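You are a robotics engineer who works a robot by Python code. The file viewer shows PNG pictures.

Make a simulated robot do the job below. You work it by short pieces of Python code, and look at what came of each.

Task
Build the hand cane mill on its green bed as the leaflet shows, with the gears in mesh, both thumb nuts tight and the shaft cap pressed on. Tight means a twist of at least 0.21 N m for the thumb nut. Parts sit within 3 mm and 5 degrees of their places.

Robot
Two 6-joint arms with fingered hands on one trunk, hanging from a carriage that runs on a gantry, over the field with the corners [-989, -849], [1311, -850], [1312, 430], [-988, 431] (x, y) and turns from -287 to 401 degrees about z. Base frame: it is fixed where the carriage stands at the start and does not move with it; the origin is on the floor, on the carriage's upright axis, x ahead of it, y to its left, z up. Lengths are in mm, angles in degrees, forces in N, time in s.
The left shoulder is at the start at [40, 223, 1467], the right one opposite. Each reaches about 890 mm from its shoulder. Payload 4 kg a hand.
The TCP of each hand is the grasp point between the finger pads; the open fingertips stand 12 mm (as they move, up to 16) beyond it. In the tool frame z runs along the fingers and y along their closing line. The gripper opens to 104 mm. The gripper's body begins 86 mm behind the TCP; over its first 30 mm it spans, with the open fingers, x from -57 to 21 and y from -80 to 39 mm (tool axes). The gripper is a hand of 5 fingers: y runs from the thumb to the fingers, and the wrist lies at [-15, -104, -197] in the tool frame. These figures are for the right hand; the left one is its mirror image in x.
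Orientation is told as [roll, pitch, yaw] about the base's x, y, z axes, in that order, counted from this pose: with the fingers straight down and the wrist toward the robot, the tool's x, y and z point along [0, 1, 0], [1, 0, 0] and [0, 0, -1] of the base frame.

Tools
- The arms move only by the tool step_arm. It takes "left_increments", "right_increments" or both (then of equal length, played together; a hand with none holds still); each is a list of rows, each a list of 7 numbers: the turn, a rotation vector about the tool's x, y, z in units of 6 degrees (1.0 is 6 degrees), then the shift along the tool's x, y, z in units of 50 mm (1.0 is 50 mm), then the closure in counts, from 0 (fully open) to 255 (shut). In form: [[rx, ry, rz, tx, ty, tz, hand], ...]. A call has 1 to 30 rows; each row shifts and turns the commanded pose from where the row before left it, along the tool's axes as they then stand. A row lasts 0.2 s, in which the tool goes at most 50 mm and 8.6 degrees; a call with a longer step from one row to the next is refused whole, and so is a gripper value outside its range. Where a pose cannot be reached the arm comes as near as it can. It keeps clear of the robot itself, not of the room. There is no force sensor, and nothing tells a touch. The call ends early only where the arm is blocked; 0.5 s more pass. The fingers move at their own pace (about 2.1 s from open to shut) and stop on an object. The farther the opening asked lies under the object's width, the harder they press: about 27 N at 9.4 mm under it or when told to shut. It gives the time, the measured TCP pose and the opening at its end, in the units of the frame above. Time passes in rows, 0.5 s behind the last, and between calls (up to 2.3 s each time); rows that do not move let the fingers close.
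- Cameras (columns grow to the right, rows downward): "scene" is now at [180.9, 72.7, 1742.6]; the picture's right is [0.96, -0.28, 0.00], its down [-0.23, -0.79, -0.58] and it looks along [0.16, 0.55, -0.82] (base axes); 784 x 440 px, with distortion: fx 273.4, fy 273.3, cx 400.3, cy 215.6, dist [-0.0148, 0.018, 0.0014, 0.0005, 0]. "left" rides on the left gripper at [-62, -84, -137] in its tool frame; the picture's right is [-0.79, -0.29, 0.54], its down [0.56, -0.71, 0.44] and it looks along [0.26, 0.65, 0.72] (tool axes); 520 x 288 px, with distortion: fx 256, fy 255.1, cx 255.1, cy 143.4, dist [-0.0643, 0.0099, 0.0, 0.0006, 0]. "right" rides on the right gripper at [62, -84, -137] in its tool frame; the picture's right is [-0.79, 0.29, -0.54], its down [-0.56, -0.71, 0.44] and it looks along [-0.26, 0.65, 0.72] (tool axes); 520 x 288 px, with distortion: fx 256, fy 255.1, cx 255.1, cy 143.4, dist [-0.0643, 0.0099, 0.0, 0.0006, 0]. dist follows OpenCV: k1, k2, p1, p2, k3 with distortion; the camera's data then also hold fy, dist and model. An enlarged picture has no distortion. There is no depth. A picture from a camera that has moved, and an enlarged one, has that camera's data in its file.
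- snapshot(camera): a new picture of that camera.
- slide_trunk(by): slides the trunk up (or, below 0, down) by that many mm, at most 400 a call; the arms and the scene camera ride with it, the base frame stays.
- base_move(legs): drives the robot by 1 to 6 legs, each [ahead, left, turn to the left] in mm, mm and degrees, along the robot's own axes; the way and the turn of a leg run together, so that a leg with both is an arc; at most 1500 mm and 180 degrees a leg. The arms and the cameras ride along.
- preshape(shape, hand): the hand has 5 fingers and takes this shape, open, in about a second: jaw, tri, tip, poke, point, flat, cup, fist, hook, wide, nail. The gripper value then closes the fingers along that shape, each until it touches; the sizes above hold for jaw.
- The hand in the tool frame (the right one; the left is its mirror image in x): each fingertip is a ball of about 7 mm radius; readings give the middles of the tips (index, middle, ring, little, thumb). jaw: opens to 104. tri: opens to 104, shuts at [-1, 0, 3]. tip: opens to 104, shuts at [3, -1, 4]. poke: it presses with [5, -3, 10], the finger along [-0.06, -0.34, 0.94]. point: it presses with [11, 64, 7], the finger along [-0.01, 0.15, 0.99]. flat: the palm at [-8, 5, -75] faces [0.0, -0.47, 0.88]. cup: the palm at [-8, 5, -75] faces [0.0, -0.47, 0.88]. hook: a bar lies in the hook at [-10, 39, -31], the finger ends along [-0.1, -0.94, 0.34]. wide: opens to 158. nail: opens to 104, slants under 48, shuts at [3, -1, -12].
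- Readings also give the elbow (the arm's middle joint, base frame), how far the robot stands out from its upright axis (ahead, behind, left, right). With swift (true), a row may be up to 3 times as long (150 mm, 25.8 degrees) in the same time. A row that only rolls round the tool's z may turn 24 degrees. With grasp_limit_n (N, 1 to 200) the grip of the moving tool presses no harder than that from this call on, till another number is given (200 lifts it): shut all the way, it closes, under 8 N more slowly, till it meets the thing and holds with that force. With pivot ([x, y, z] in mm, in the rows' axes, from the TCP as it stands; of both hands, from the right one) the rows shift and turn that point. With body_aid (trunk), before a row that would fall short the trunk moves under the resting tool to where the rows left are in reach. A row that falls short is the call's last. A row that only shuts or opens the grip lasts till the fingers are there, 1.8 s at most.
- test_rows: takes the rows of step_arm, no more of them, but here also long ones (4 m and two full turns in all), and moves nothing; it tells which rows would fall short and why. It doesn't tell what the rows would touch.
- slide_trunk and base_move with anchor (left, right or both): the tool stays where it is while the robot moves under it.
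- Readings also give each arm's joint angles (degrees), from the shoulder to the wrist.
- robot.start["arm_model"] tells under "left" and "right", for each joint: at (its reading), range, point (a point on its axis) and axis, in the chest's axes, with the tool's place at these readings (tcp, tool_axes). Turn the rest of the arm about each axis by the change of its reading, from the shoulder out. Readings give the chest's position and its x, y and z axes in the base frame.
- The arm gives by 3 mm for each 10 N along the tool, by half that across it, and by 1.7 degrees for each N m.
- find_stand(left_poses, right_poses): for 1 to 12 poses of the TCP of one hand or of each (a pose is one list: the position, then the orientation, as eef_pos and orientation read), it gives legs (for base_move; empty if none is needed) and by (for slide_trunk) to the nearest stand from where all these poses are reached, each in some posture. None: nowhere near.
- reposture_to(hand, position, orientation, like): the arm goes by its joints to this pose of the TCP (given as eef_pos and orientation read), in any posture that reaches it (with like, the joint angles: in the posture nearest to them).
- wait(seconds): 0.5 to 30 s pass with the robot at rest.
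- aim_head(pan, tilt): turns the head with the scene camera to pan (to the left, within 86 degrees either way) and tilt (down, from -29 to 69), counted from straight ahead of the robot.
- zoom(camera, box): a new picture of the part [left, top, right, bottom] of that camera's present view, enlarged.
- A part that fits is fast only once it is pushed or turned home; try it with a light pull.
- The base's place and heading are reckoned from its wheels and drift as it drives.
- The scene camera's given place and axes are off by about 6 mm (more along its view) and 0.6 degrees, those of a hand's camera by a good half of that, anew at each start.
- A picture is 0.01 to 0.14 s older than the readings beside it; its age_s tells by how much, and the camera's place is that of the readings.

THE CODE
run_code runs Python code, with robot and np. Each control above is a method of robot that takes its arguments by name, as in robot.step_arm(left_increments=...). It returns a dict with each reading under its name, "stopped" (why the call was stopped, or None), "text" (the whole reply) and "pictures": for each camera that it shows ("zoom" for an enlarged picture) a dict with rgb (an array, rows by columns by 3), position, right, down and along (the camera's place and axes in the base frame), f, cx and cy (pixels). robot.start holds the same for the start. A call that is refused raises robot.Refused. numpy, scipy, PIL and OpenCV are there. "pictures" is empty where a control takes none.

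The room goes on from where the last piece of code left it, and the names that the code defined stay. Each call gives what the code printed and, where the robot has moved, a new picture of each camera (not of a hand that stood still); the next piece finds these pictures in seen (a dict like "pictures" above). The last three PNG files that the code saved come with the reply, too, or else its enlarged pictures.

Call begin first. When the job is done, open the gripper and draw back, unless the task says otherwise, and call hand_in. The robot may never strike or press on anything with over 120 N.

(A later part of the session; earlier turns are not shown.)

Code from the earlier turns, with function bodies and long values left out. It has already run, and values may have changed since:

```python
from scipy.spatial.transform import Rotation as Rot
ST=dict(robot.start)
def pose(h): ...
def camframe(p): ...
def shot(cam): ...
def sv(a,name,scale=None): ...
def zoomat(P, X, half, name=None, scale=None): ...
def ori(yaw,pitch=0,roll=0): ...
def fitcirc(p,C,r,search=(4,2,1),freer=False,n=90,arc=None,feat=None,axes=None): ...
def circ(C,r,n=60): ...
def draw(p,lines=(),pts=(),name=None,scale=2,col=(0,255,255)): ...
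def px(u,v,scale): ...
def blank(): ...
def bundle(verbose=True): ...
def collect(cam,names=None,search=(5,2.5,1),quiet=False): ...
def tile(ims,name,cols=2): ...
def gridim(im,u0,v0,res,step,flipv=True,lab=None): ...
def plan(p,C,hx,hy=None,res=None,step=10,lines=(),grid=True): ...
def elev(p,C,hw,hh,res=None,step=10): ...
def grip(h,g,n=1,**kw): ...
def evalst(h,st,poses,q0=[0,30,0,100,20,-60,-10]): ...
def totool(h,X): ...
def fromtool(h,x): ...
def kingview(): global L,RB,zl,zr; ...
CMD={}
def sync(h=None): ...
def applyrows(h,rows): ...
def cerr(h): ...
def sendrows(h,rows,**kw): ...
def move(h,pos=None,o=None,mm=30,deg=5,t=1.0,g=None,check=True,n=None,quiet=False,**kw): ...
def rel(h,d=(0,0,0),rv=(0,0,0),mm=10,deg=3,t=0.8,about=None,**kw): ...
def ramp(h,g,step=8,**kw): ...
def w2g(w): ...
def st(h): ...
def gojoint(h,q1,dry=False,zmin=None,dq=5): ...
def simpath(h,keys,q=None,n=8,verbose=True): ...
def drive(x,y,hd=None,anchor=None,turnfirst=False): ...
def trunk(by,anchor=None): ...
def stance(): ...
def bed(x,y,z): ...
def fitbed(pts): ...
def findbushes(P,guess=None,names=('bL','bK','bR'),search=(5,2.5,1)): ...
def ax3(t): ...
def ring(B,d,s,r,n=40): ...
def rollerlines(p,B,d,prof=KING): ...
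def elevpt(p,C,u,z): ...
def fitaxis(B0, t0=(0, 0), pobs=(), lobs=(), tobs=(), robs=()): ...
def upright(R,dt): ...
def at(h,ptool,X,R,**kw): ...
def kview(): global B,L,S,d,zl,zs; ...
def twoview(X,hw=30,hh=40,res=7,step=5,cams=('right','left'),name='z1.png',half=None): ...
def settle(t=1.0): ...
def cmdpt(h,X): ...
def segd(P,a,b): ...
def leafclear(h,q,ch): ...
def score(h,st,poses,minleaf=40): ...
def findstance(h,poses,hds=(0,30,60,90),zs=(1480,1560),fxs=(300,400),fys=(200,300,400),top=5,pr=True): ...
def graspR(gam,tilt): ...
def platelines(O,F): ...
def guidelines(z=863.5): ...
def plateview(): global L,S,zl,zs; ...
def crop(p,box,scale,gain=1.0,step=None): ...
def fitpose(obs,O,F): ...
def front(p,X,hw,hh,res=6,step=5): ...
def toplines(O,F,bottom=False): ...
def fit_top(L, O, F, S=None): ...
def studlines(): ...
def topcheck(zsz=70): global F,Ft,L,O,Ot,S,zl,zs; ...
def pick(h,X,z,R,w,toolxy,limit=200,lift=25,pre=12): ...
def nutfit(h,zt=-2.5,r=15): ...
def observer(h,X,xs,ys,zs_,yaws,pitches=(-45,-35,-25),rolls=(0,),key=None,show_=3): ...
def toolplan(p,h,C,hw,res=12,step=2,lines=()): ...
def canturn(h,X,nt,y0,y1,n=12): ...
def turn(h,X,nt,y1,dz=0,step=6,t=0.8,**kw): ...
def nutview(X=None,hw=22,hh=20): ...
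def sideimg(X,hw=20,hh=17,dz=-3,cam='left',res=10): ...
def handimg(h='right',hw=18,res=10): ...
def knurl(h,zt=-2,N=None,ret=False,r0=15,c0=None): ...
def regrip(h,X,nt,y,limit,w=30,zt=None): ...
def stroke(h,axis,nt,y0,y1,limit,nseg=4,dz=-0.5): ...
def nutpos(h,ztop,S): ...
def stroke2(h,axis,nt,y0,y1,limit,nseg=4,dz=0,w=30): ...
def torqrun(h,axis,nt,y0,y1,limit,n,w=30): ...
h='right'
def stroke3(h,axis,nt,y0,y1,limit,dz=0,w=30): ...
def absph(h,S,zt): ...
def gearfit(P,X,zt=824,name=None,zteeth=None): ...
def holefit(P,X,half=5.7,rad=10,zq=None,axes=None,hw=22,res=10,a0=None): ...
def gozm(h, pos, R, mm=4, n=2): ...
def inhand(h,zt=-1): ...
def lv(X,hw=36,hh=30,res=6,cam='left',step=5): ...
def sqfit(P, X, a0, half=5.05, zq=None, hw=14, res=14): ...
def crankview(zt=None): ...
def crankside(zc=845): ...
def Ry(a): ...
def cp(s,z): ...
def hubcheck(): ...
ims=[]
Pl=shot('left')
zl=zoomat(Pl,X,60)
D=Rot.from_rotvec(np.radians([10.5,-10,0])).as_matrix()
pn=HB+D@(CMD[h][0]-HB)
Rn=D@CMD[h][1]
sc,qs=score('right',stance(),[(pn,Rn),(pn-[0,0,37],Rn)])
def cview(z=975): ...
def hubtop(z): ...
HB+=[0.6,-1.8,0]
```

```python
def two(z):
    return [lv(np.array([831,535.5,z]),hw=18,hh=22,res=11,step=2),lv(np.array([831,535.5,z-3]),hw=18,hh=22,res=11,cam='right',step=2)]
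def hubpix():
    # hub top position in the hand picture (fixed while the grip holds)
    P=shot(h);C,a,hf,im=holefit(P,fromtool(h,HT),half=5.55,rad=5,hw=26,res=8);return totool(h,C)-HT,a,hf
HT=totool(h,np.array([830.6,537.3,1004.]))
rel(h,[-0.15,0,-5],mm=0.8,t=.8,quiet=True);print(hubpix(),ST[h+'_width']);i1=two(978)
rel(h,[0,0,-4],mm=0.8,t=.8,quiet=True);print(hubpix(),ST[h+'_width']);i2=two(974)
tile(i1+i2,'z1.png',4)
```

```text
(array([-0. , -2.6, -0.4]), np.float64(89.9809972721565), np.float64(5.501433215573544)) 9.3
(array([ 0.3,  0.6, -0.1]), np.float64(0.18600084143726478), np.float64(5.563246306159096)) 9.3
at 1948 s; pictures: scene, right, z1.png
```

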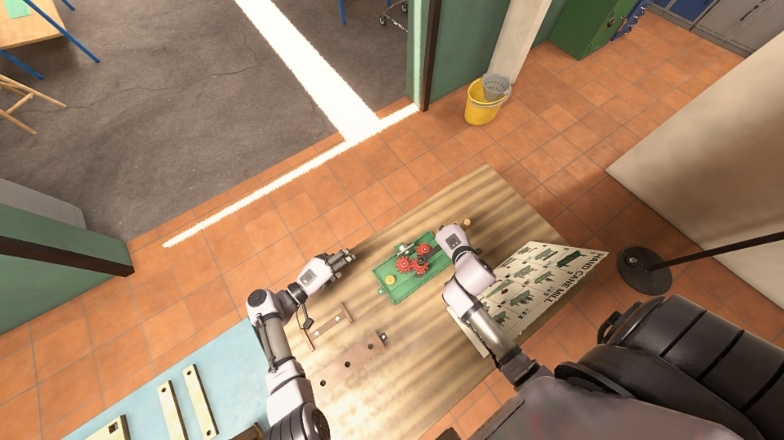

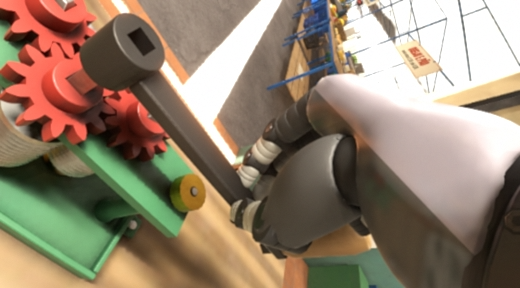

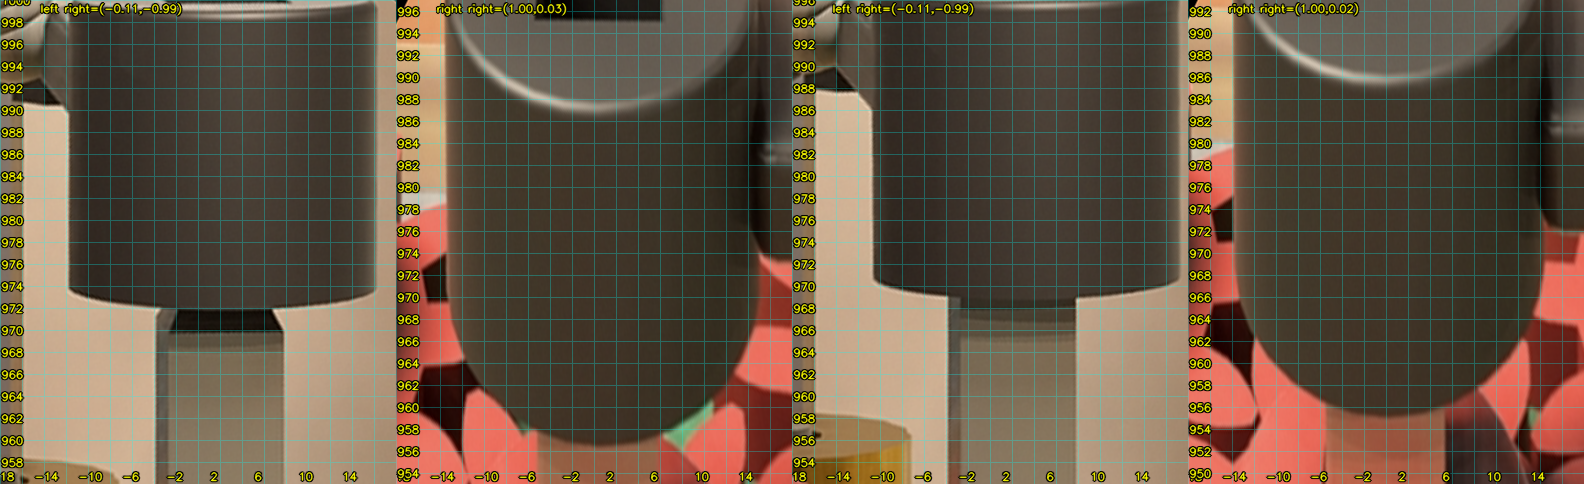

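```python
rel(h,[-0.3,1.3,0],mm=0.5,t=.8,quiet=True);print(hubpix(),ST[h+'_width']);i1=two(972)
rel(h,[0,0,-3],mm=0.6,t=.8,quiet=True);print(hubpix(),ST[h+'_width']);i2=two(972)
tile(i1+i2,'z1.png',4)
```

```text
(array([ 1.4,  0.3, -0.6]), np.float64(0.34097636712516627), np.float64(5.516619512965274)) 9.3
(array([ 0.9, -4.1, -1.1]), np.float64(0.34707336726170923), np.float64(5.436717567340493)) 9.3
at 1952 s; pictures: scene, right, z1.png
```

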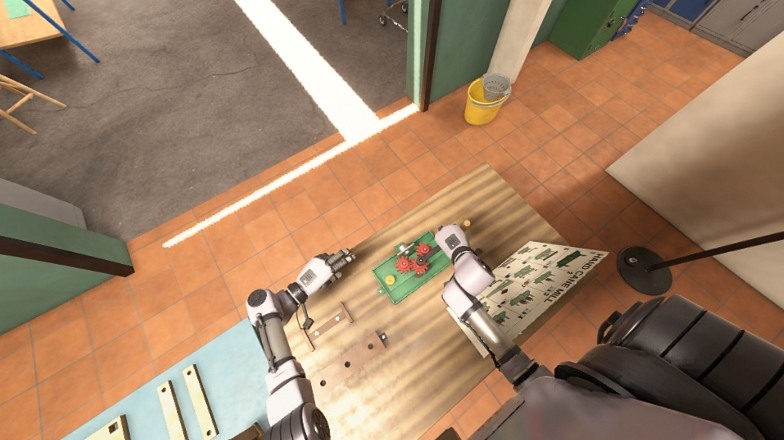

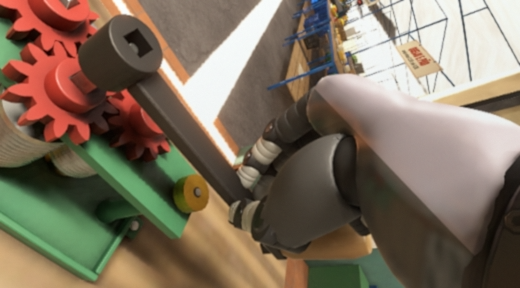

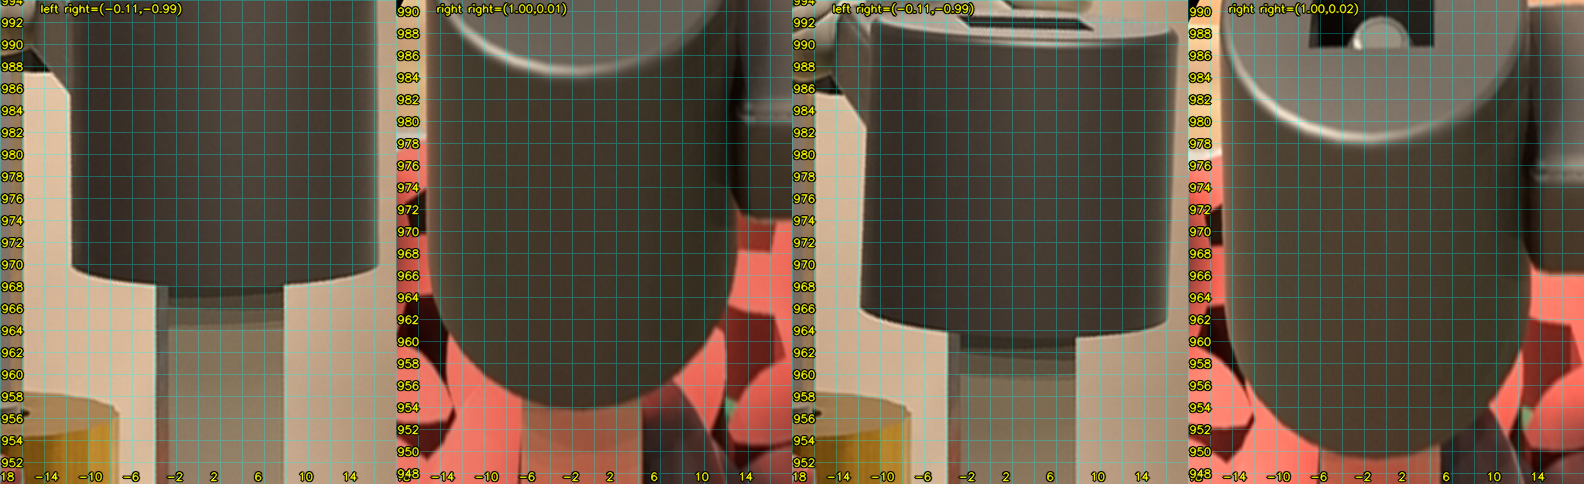

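```python
HB=np.array([831,536.5,965.])+(CMD[h][0]-pose(h)[0])
rel(h,[0.1,0.1,0],rv=[-2,0,0],about=HB,mm=0.5,deg=.4,t=.8,quiet=True);print(ST[h+'_width']);i1=two(970)
rel(h,[0,0,-5],mm=0.7,t=.8,quiet=True);print(ST[h+'_width']);i2=two(968)
tile(i1+i2,'z1.png',4)
```

```text
8.8
7.8
at 1957 s; pictures: scene, right, z1.png
```

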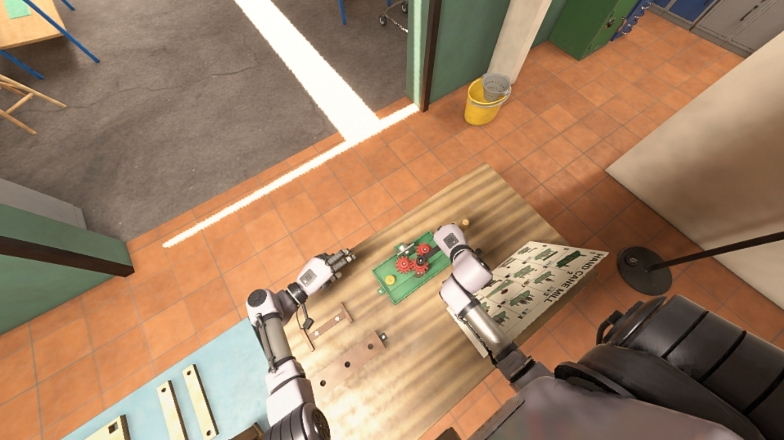

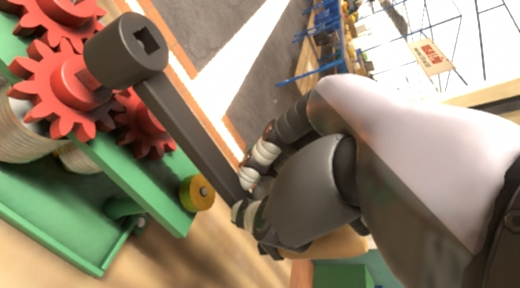

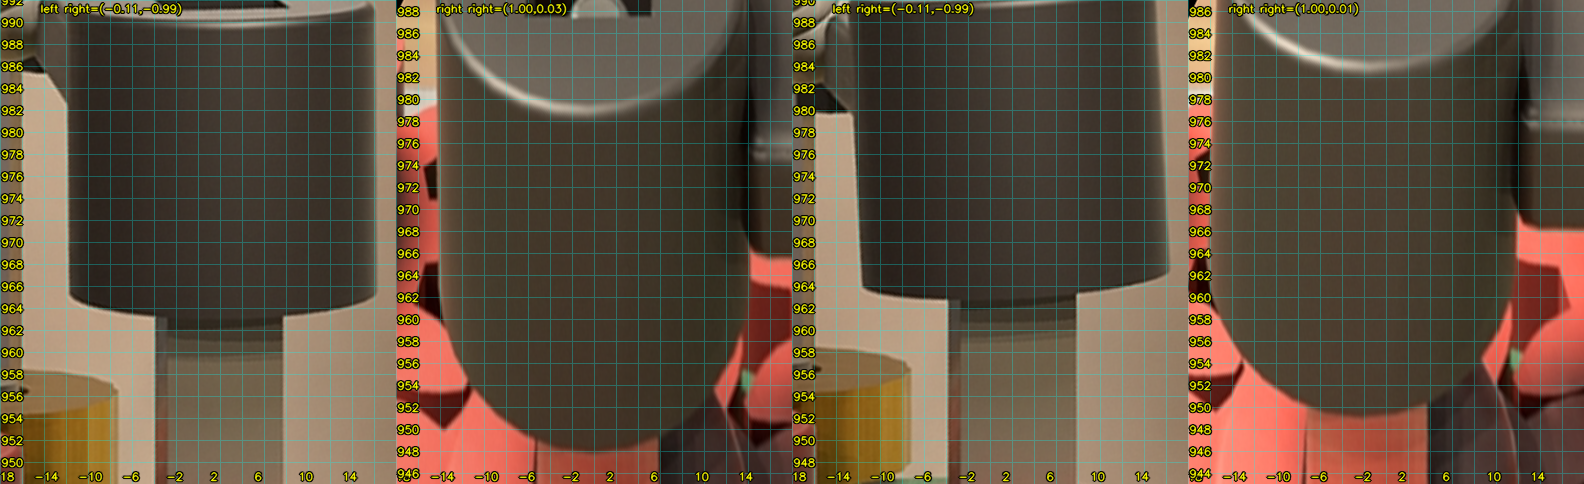

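```python
TP=CMD[h][0]+CMD[h][1]@np.array([0,0,3.5])
rel(h,[0,0,0],rv=[3,-2.7,0],about=TP,mm=0.5,deg=.4,t=.8,quiet=True);print(ST[h+'_width']);i1=two(968);st(h)
tile(i1+[hubtop(987)],'z1.png',3)
```

```text
6.9
right [939.1, 535.6, 981.5] [-28.0, -8.9, 93.9] w 6.9 err [ 1.3 -0.7 -1.3] [-0.  -0.1 -0.2] tips [[5.7, 9.4, 4.6], [-10.2, 10.3, 4.4], [-0.2, -10.9, 1.4]]
hole [829.9 533.2 987. ] a 1.2 hf 5.45
at 1961 s; pictures: scene, right, z1.png
```

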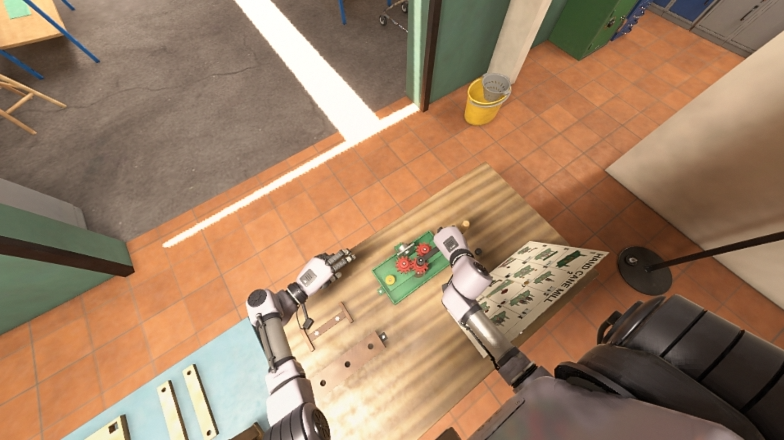

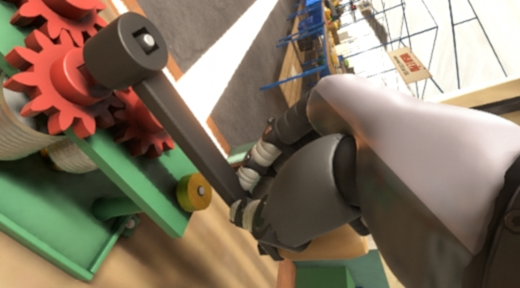

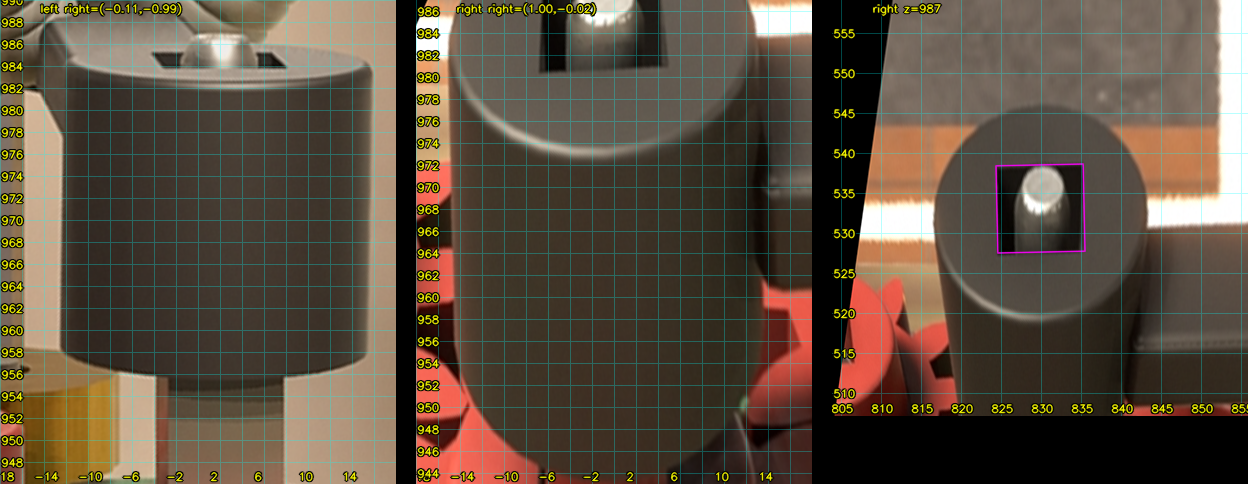

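```python
TP=CMD[h][0]+CMD[h][1]@np.array([0,0,3.5])
rel(h,[0,0,-6],rv=[-0.6,0,0],about=TP,mm=0.8,deg=.4,t=.8,quiet=True);print(ST[h+'_width']);i1=two(962)
tile(i1,'z1.png',2)
```

```text
6.9
at 1963 s; pictures: scene, right, z1.png
```

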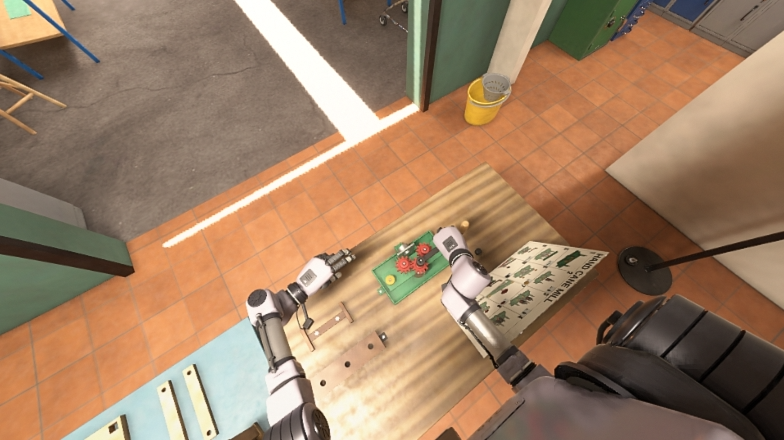

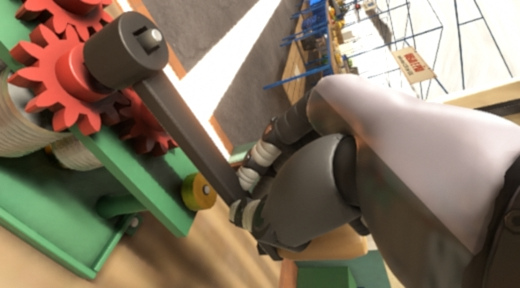

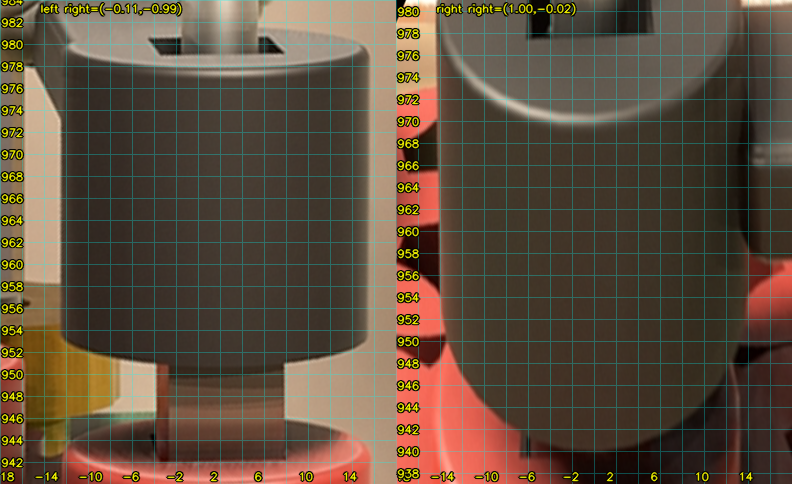

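```python
TP=CMD[h][0]+CMD[h][1]@np.array([0,0,3.5])
rel(h,[0,0.2,-5],rv=[0,-0.5,0],about=TP,mm=0.8,deg=.4,t=.8,quiet=True);print(ST[h+'_width']);i1=two(958)
rel(h,[0,0,-5],mm=0.8,deg=.4,t=.8,quiet=True);print(ST[h+'_width']);i2=two(956)
tile(i1+i2,'z1.png',4)
```

```text
6.8
0.1
at 1968 s; pictures: scene, right, z1.png
```

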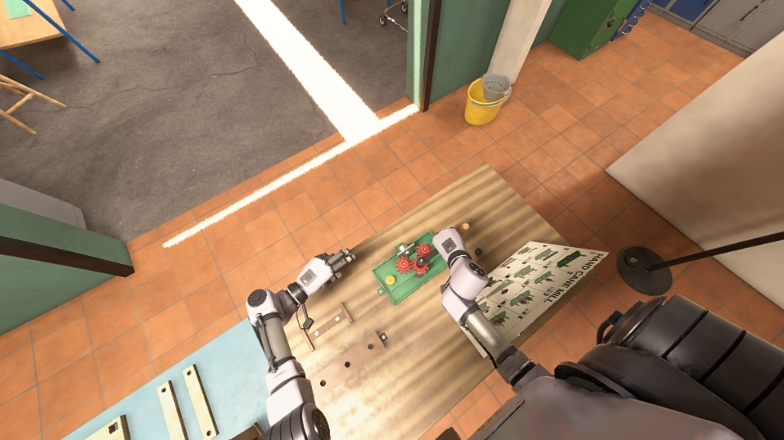

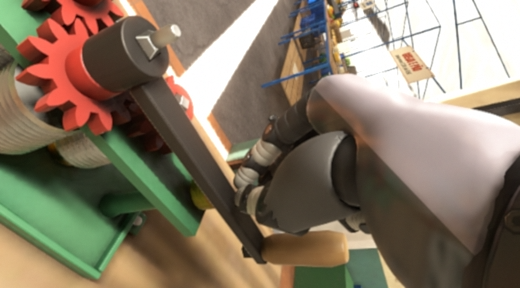

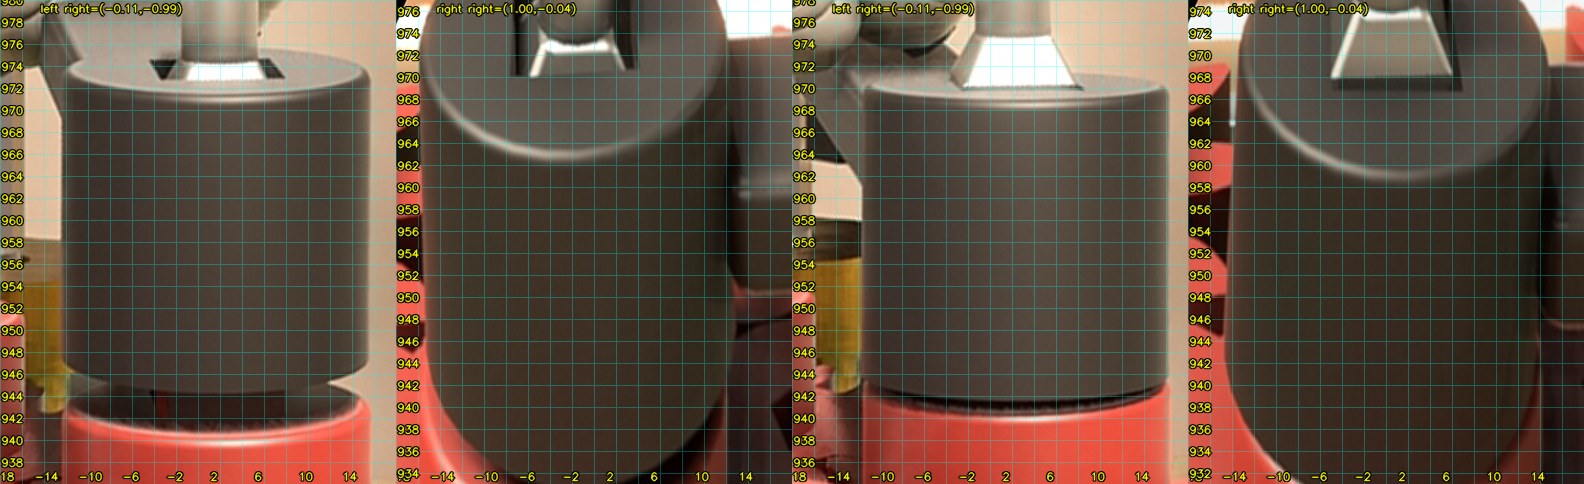

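```python
rel(h,[0,0,25],mm=4,t=0,quiet=True);ramp(h,w2g(36),12)
rel(h,[0,0,85],mm=10,t=0,quiet=True)
move(h,[915,560,1075],ori(105),mm=12,deg=4,t=1.0,quiet=True);st(h)
P=shot(h);zq=zoomat(P,np.array([850,545,950.]),70);sv(plan(zq,[870,545,961],110,55,res=5,step=10),'z2.png')
Ps=shot('scene');zs_=zoomat(Ps,np.array([880,545,950.]),100);sv(plan(zs_,[880,545,961],150,60,res=4,step=10),'z3.png')
sv(lv(np.array([831,535.5,960]),hw=45,hh=40,res=9),'z1.png')
```

```text
right [918.7, 559.8, 1074.7] [0.0, 0.4, 104.7] w 37.2 err [ 3.7 -0.2 -0.3] [-0.4 -0.1 -0.3] tips [[7.4, 25.2, 4.2], [-10.1, 24.8, 3.7], [0.5, -25.5, 2.9]]
at 1978 s; pictures: scene, right, z2.png, z3.png, z1.png
```

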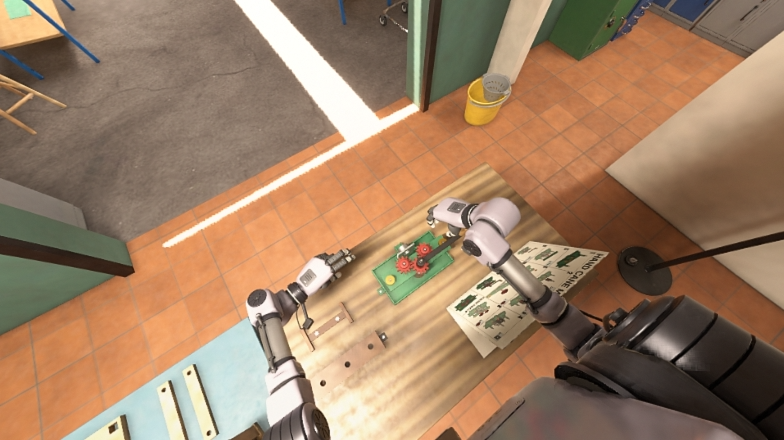

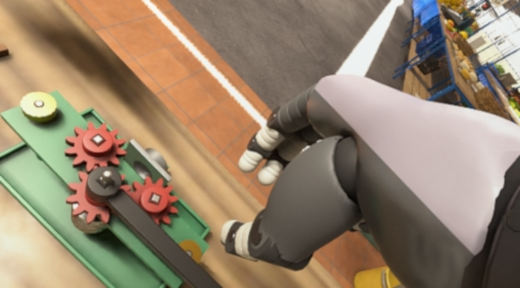

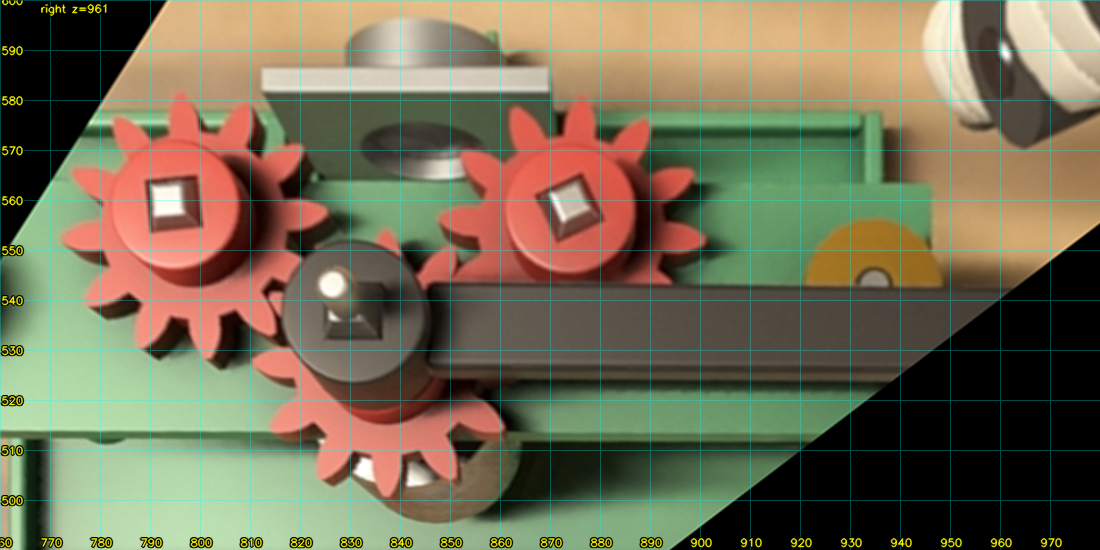

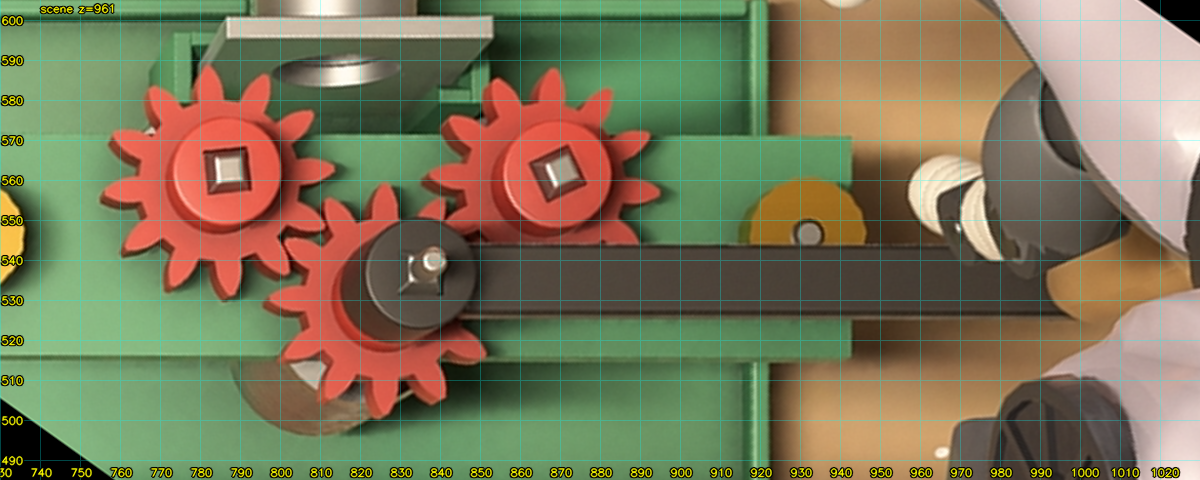

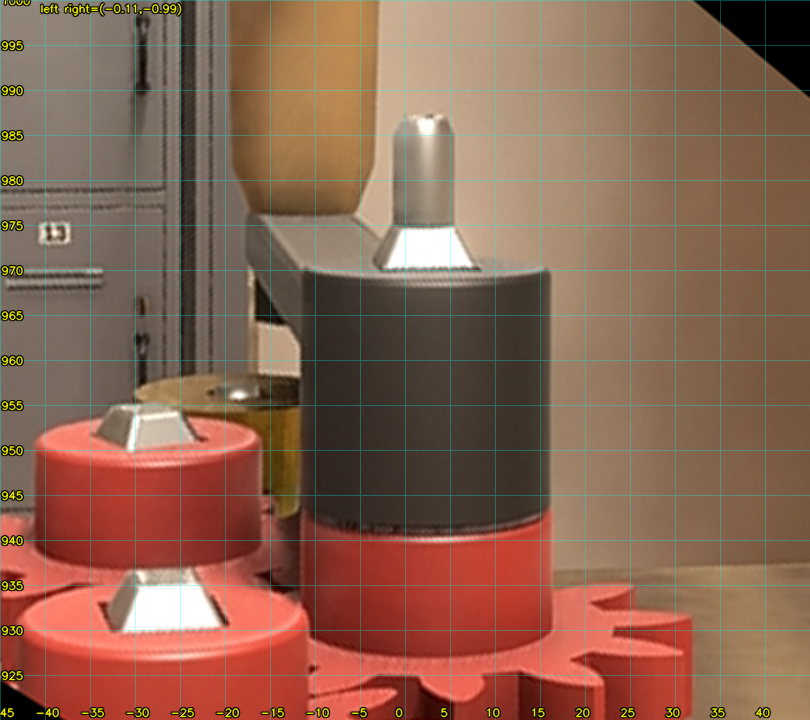

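```python
sync();rel('left',[-30,30,90],mm=15,quiet=True)
CP=np.array([1065,470,815.])
for s in [(660,150,90,1540),(720,150,90,1540),(760,150,90,1540),(720,190,90,1560),(780,200,90,1540),(780,250,90,1540),(720,250,90,1560)]:
    r=[]
    for y in (60,75,90,120,150,165,180):
        sc,qs=score('right',s,[(CP+[0,0,200],ori(y)),(CP,ori(y))]);r.append(round(sc))
    print(s,r)
Ps=shot('scene');zs_=zoomat(Ps,CP,40);sv(plan(zs_,CP,35,res=8,step=10),'z1.png')
```

```text
(660, 150, 90, 1540) [-19, -19, -18, 5, 22, 14, -1]
(720, 150, 90, 1540) [-22, -25, -22, -6, 24, 27, 22]
(760, 150, 90, 1540) [-21, -27, -24, -12, 18, 31, 26]
(720, 190, 90, 1560) [-7, -11, -8, 8, 24, 26, 22]
(780, 200, 90, 1540) [-16, -21, -19, -8, 19, 23, 26]
(780, 250, 90, 1540) [-8, -12, -11, 1, 16, 18, 20]
(720, 250, 90, 1560) [3, 3, 0, 16, 22, 27, 29]
at 1981 s; pictures: scene, left, z1.png
```

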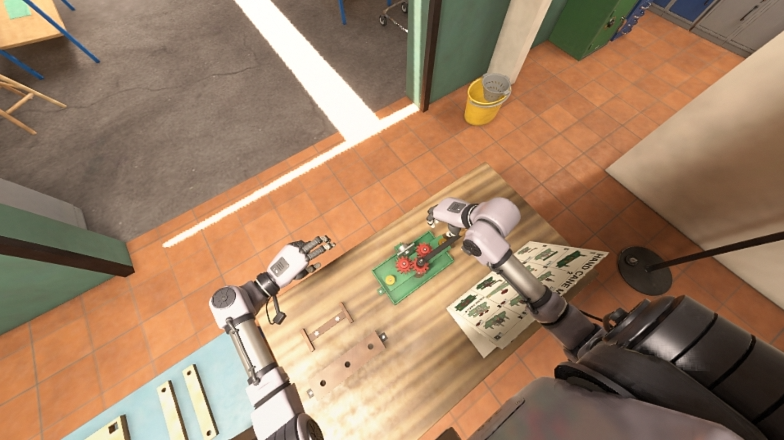

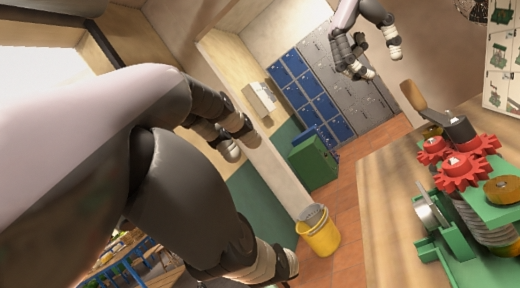

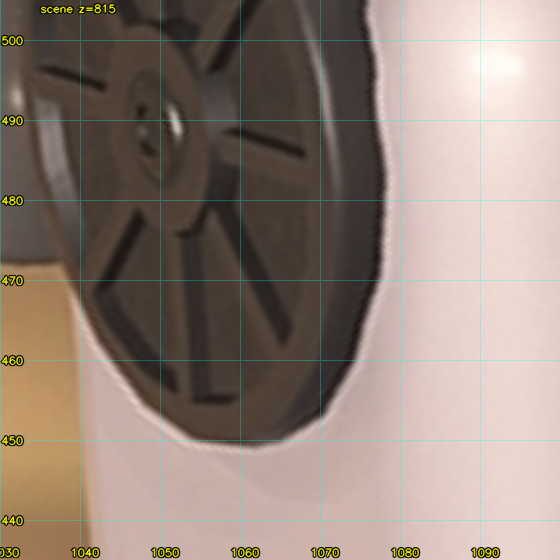

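```python
drive(720,220)
move(h,[1095,465,1075],ori(150),mm=15,t=0,quiet=True)
move(h,[1095,465,900],ori(150),mm=12,t=1.0,quiet=True);st(h)
P=shot(h);zq=zoomat(P,CP,30);Pl=shot('left');zl=zoomat(Pl,CP,30)
ims=[plan(zq,CP,24,res=10,step=5),elev(zq,CP,24,24,res=10,step=5)]
if zl: ims.append(elev(zl,CP,24,24,res=10,step=5))
tile(ims,'z1.png',3);print(P['position'],Pl['position'])
```

```text
base [723.1, 227.6, 89.6] chest [721.8, 221.5, 1539.5]
1 [-24.2  28.    0.  128.   29.4 -63.5  -6. ] 0.0 [1106.2  163.  1250. ]
2 [-30.1  39.1   0.  129.   37.9 -55.4  -8.1] 0.0 [1161.3  151.8 1293.2]
3 [-37.   51.2   0.  129.2  45.6 -45.  -10.8] 0.0 [1212.8  153.8 1349.2]
4 [-46.2  65.8   0.  128.8  51.3 -31.  -12.5] 0.0 [1258.3  178.2 1419.8]
5 [-65.1  87.    0.  113.8 -21.1   5.   62.2] 0.0 [1288.5  255.4 1504.4]
6 [-55.9  78.7   0.  104.5 -60.9  23.1  91.4] 27.1 [1288.7  258.4 1506. ]
Traceback (most recent call last):
  File "code219", line 2, in <module>
    move(h,[1095,465,1075],ori(150),mm=15,t=0,quiet=True)
    ~~~~^^^^^^^^^^^^^^^^^^^^^^^^^^^^^^^^^^^^^^^^^^^^^^^^^
  File "code44", line 27, in move
    checkpath(h,p1,Rb,True);raise RuntimeError('path not ok')
                            ^^^^^^^^^^^^^^^^^^^^^^^^^^^^^^^^^
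RuntimeError: path not ok
at 1984 s; pictures: scene, right, left
```

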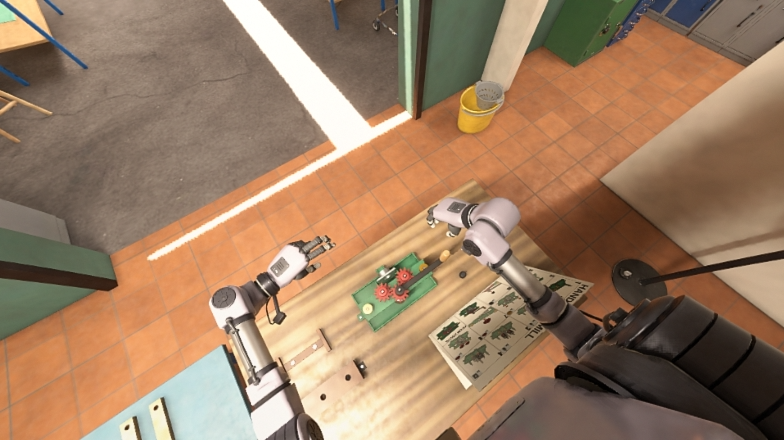

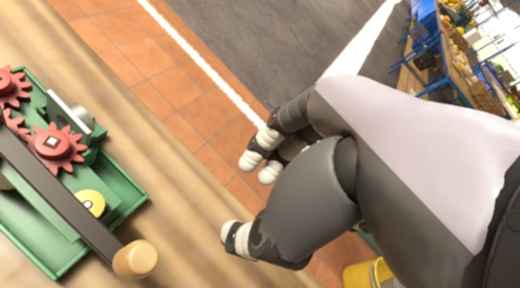

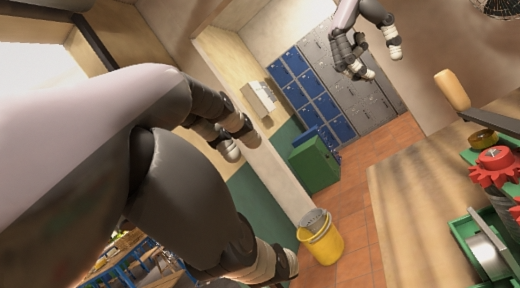

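```python
print(pose(h)[0])
simpath(h,[(stance(),pose(h)[0],pose(h)[1]),(stance(),[1130,590,1070],ori(115)),(stance(),[1130,550,960],ori(140)),(stance(),[1095,465,900],ori(150)),(stance(),[1065,470,815],ori(150))])
move(h,[1130,590,1070],ori(115),mm=15,t=0,quiet=True)
move(h,[1130,550,960],ori(140),mm=15,t=0,quiet=True)
move(h,[1095,465,900],ori(150),mm=12,t=1.0,quiet=True);st(h)
P=shot(h);zq=zoomat(P,CP,30);Pl=shot('left');zl=zoomat(Pl,CP,30)
ims=[plan(zq,CP,24,res=10,step=5),elev(zq,CP,24,24,res=10,step=5)]
if zl: ims.append(elev(zl,CP,24,24,res=10,step=5))
tile(ims,'z1.png',3);print(P['position'],Pl['position'])
```

```text
[1023.9  592.3 1074.8]
seg mg 18.5 sv 61 e 0 dq 5 [-27.  53.   0. 117.  49. -44.  -5.] elb [1218.  190. 1340.] wr [1188.  502. 1267.]
seg mg 28.7 sv 64 e 0 dq 7 [-19.  41.   0.  97.  72. -53. -60.] elb [1170.  202. 1284.] wr [1220.  494. 1157.]
seg mg 39.7 sv 68 e 0 dq 2 [-26.  35.   0.  95.  73. -53. -77.] elb [1141.  161. 1273.] wr [1193.  426. 1097.]
seg mg 41.0 sv 66 e 0 dq 3 [-15.  23.   0.  75.  69. -53. -92.] elb [1076.  205. 1225.] wr [1163.  431. 1012.]
right [1095.3, 465.6, 899.0] [0.0, -0.1, 150.0] w 37.2 err [ 0.3  0.6 -1. ] [ 0.   0.1 -0. ] tips [[7.4, 25.2, 4.2], [-10.1, 24.8, 3.7], [0.5, -25.5, 2.9]]
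[1139.   371.4 1040. ] [ 565.8  637.6 1110.7]
at 1992 s; pictures: scene, right, z1.png
```

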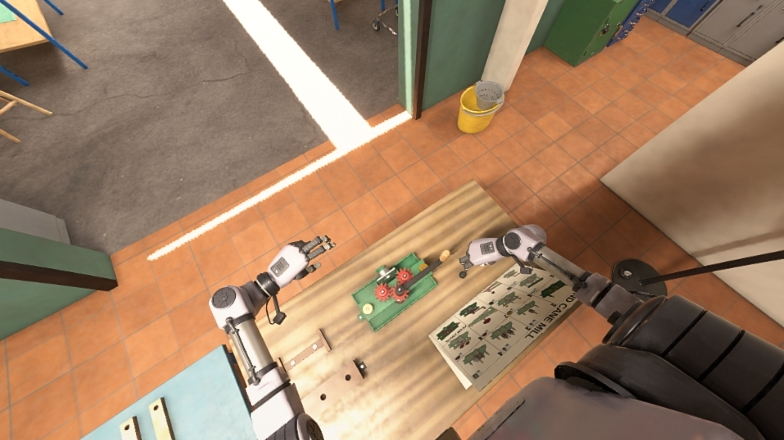

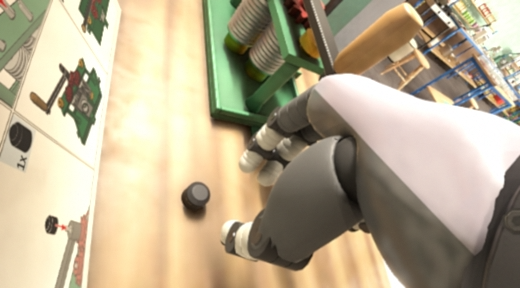

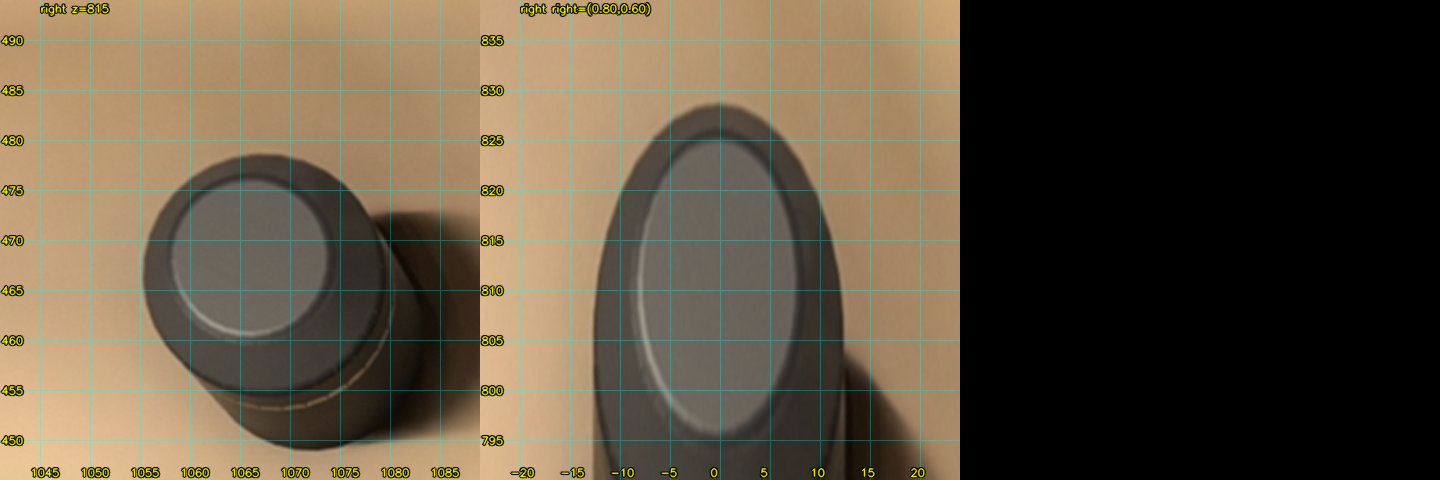

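```python
R=ori(150);CP=np.array([1068.1,465.4,821.8])
move(h,[1075,462,860],R,mm=8,t=0,quiet=True)
gozm(h,[1068.5,465,838],R,mm=6)
def capfit(X,zq=None):
    P=shot(h);zq=zoomat(P,np.array(X,float),22);C,r,q=fitcirc(zq,X,7.9,search=(3,1.5,.7),freer=False);C,r,q=fitcirc(zq,C,7.9,search=(.7,),freer=True)
    print('cap',np.round(C,1),'r %.2f q %.2f'%(r,q),np.round(totool(h,C),1));return C,plan(zq,C,20,res=11,step=5,lines=[circ(C,r)])
C,im=capfit(CP);sv(im,'z1.png');st(h)
```

```text
cap [1066.5  467.5  821.8] r 7.71 q 0.77 [-1.8  1.6 16.7]
right [1067.0, 465.1, 838.5] [0.0, -0.1, 150.0] w 37.2 err [-1.5  0.1  0.5] [ 0.   0.1 -0. ] tips [[7.4, 25.2, 4.2], [-10.1, 24.8, 3.7], [0.5, -25.5, 2.9]]
at 1997 s; pictures: scene, right, z1.png
```

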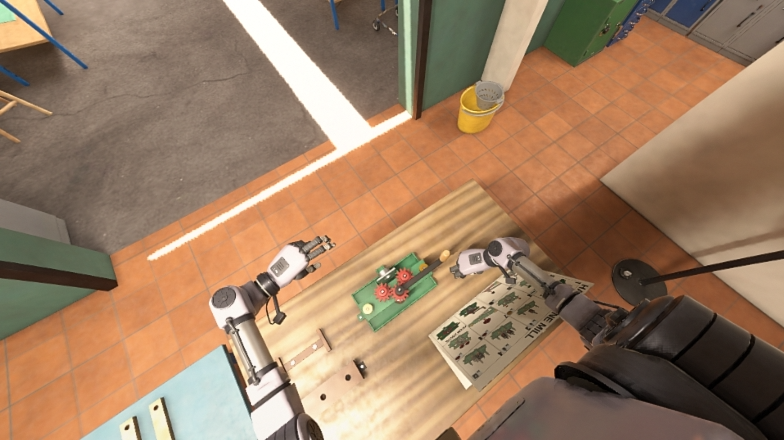

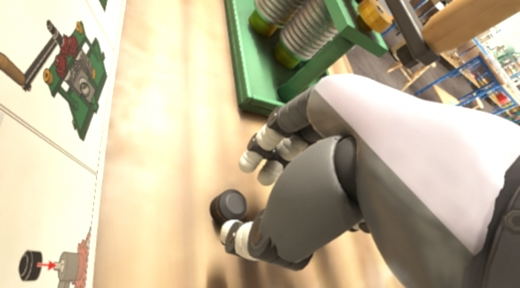

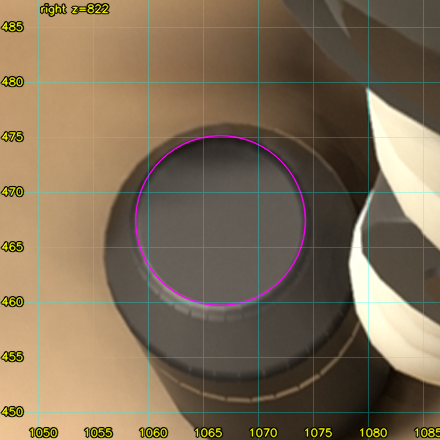

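```python
rel(h,R@np.array([-1.3,-0.3,0])+[0,0,-22.8],mm=3,t=.8,quiet=True);st(h)
C,im0=capfit(C)
ramp(h,w2g(24+5),10);ramp(h,w2g(24-6),4,grasp_limit_n=10);grip(h,255,4,grasp_limit_n=10);settle(.5);st(h)
ct=totool(h,C)
rel(h,[0,0,25],mm=4,quiet=True);st(h)
C,im=capfit(fromtool(h,ct));tile([im0,im],'z1.png',2)
```

```text
right [1068.0, 466.5, 816.5] [0.0, -0.1, 150.0] w 37.2 err [-1.4  0.5  1.3] [ 0.   0.1 -0. ] tips [[7.4, 25.2, 4.2], [-10.1, 24.8, 3.7], [0.5, -25.5, 2.9]]
cap [1067.6  465.9  821.8] r 7.62 q 0.79 [ 0.8  0.  -5.3]
right [1068.1, 466.5, 816.5] [0.0, -0.1, 150.0] w 20.4 err [-1.3  0.5  1.3] [ 0.   0.1 -0. ] tips [[7.2, 17.2, 4.2], [-10.1, 15.3, 2.8], [0.5, -16.6, 2.4]]
right [1069.4, 466.4, 840.5] [0.0, -0.1, 150.0] w 20.8 err [-0.   0.4  0.3] [ 0.   0.1 -0. ] tips [[7.2, 17.2, 4.2], [-10.1, 15.3, 2.8], [0.5, -16.6, 2.4]]
cap [1067.7  467.9  845.8] r 7.72 q 0.88 [-0.4  2.2 -5.3]
at 2008 s; pictures: scene, right, z1.png
```

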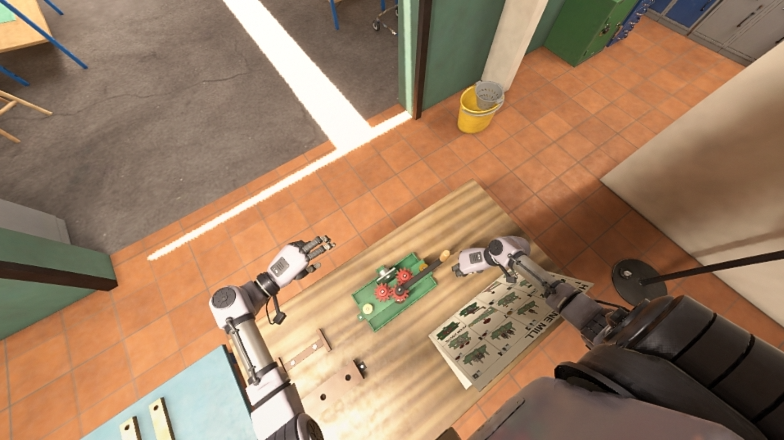

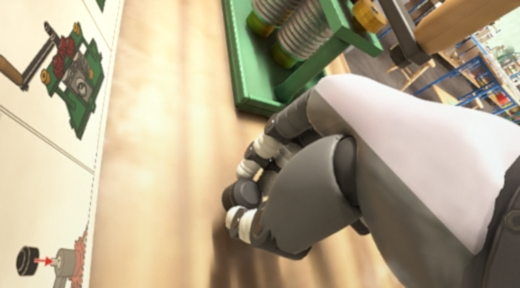

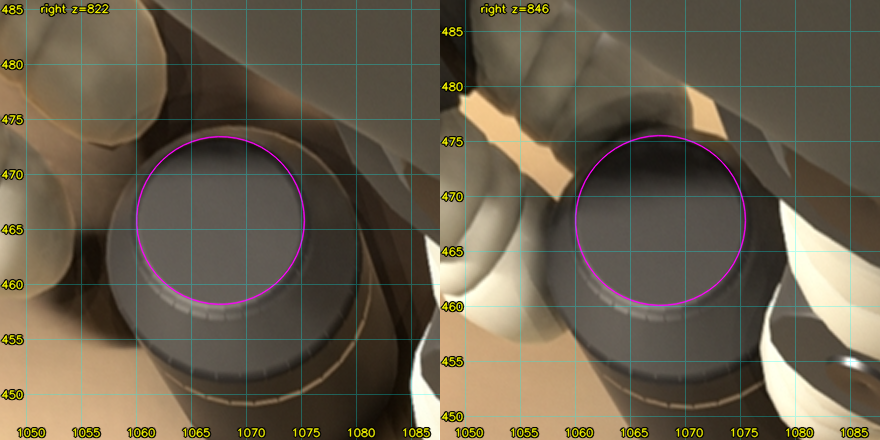

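```python
move(h,[1095,465,900],ori(150),mm=10,t=0,quiet=True)
move(h,[1130,550,960],ori(140),mm=15,t=0,quiet=True)
move(h,[1130,590,1075],ori(110),mm=15,t=0.3,quiet=True)
drive(575,190)
move('left',[600,660,985],ori(10,-45),mm=15,t=.3,quiet=True)
cb=np.array([-0.8,0.5,14.5]);R=ori(100)
at(h,cb,[831,536,1060],R,mm=12,t=0,quiet=True)
at(h,cb,[831,536,1003],R,mm=8,t=1.0,quiet=True);st(h)
twoview(np.array([831,536,997]),hw=26,hh=36,res=10,step=5)
```

```text
base [578.0, 185.7, 89.9] chest [576.5, 184.1, 1539.3]
right [830.7, 534.5, 1018.3] [0.1, 0.0, 100.1] w 17.9 err [ 0.4 -0.9  0.8] [-0.   0.1  0.1] tips [[7.2, 17.2, 4.2], [-10.1, 15.3, 2.8], [-0.9, -16.4, 3.1]]
at 2026 s; pictures: scene, right, left, z1.png
```

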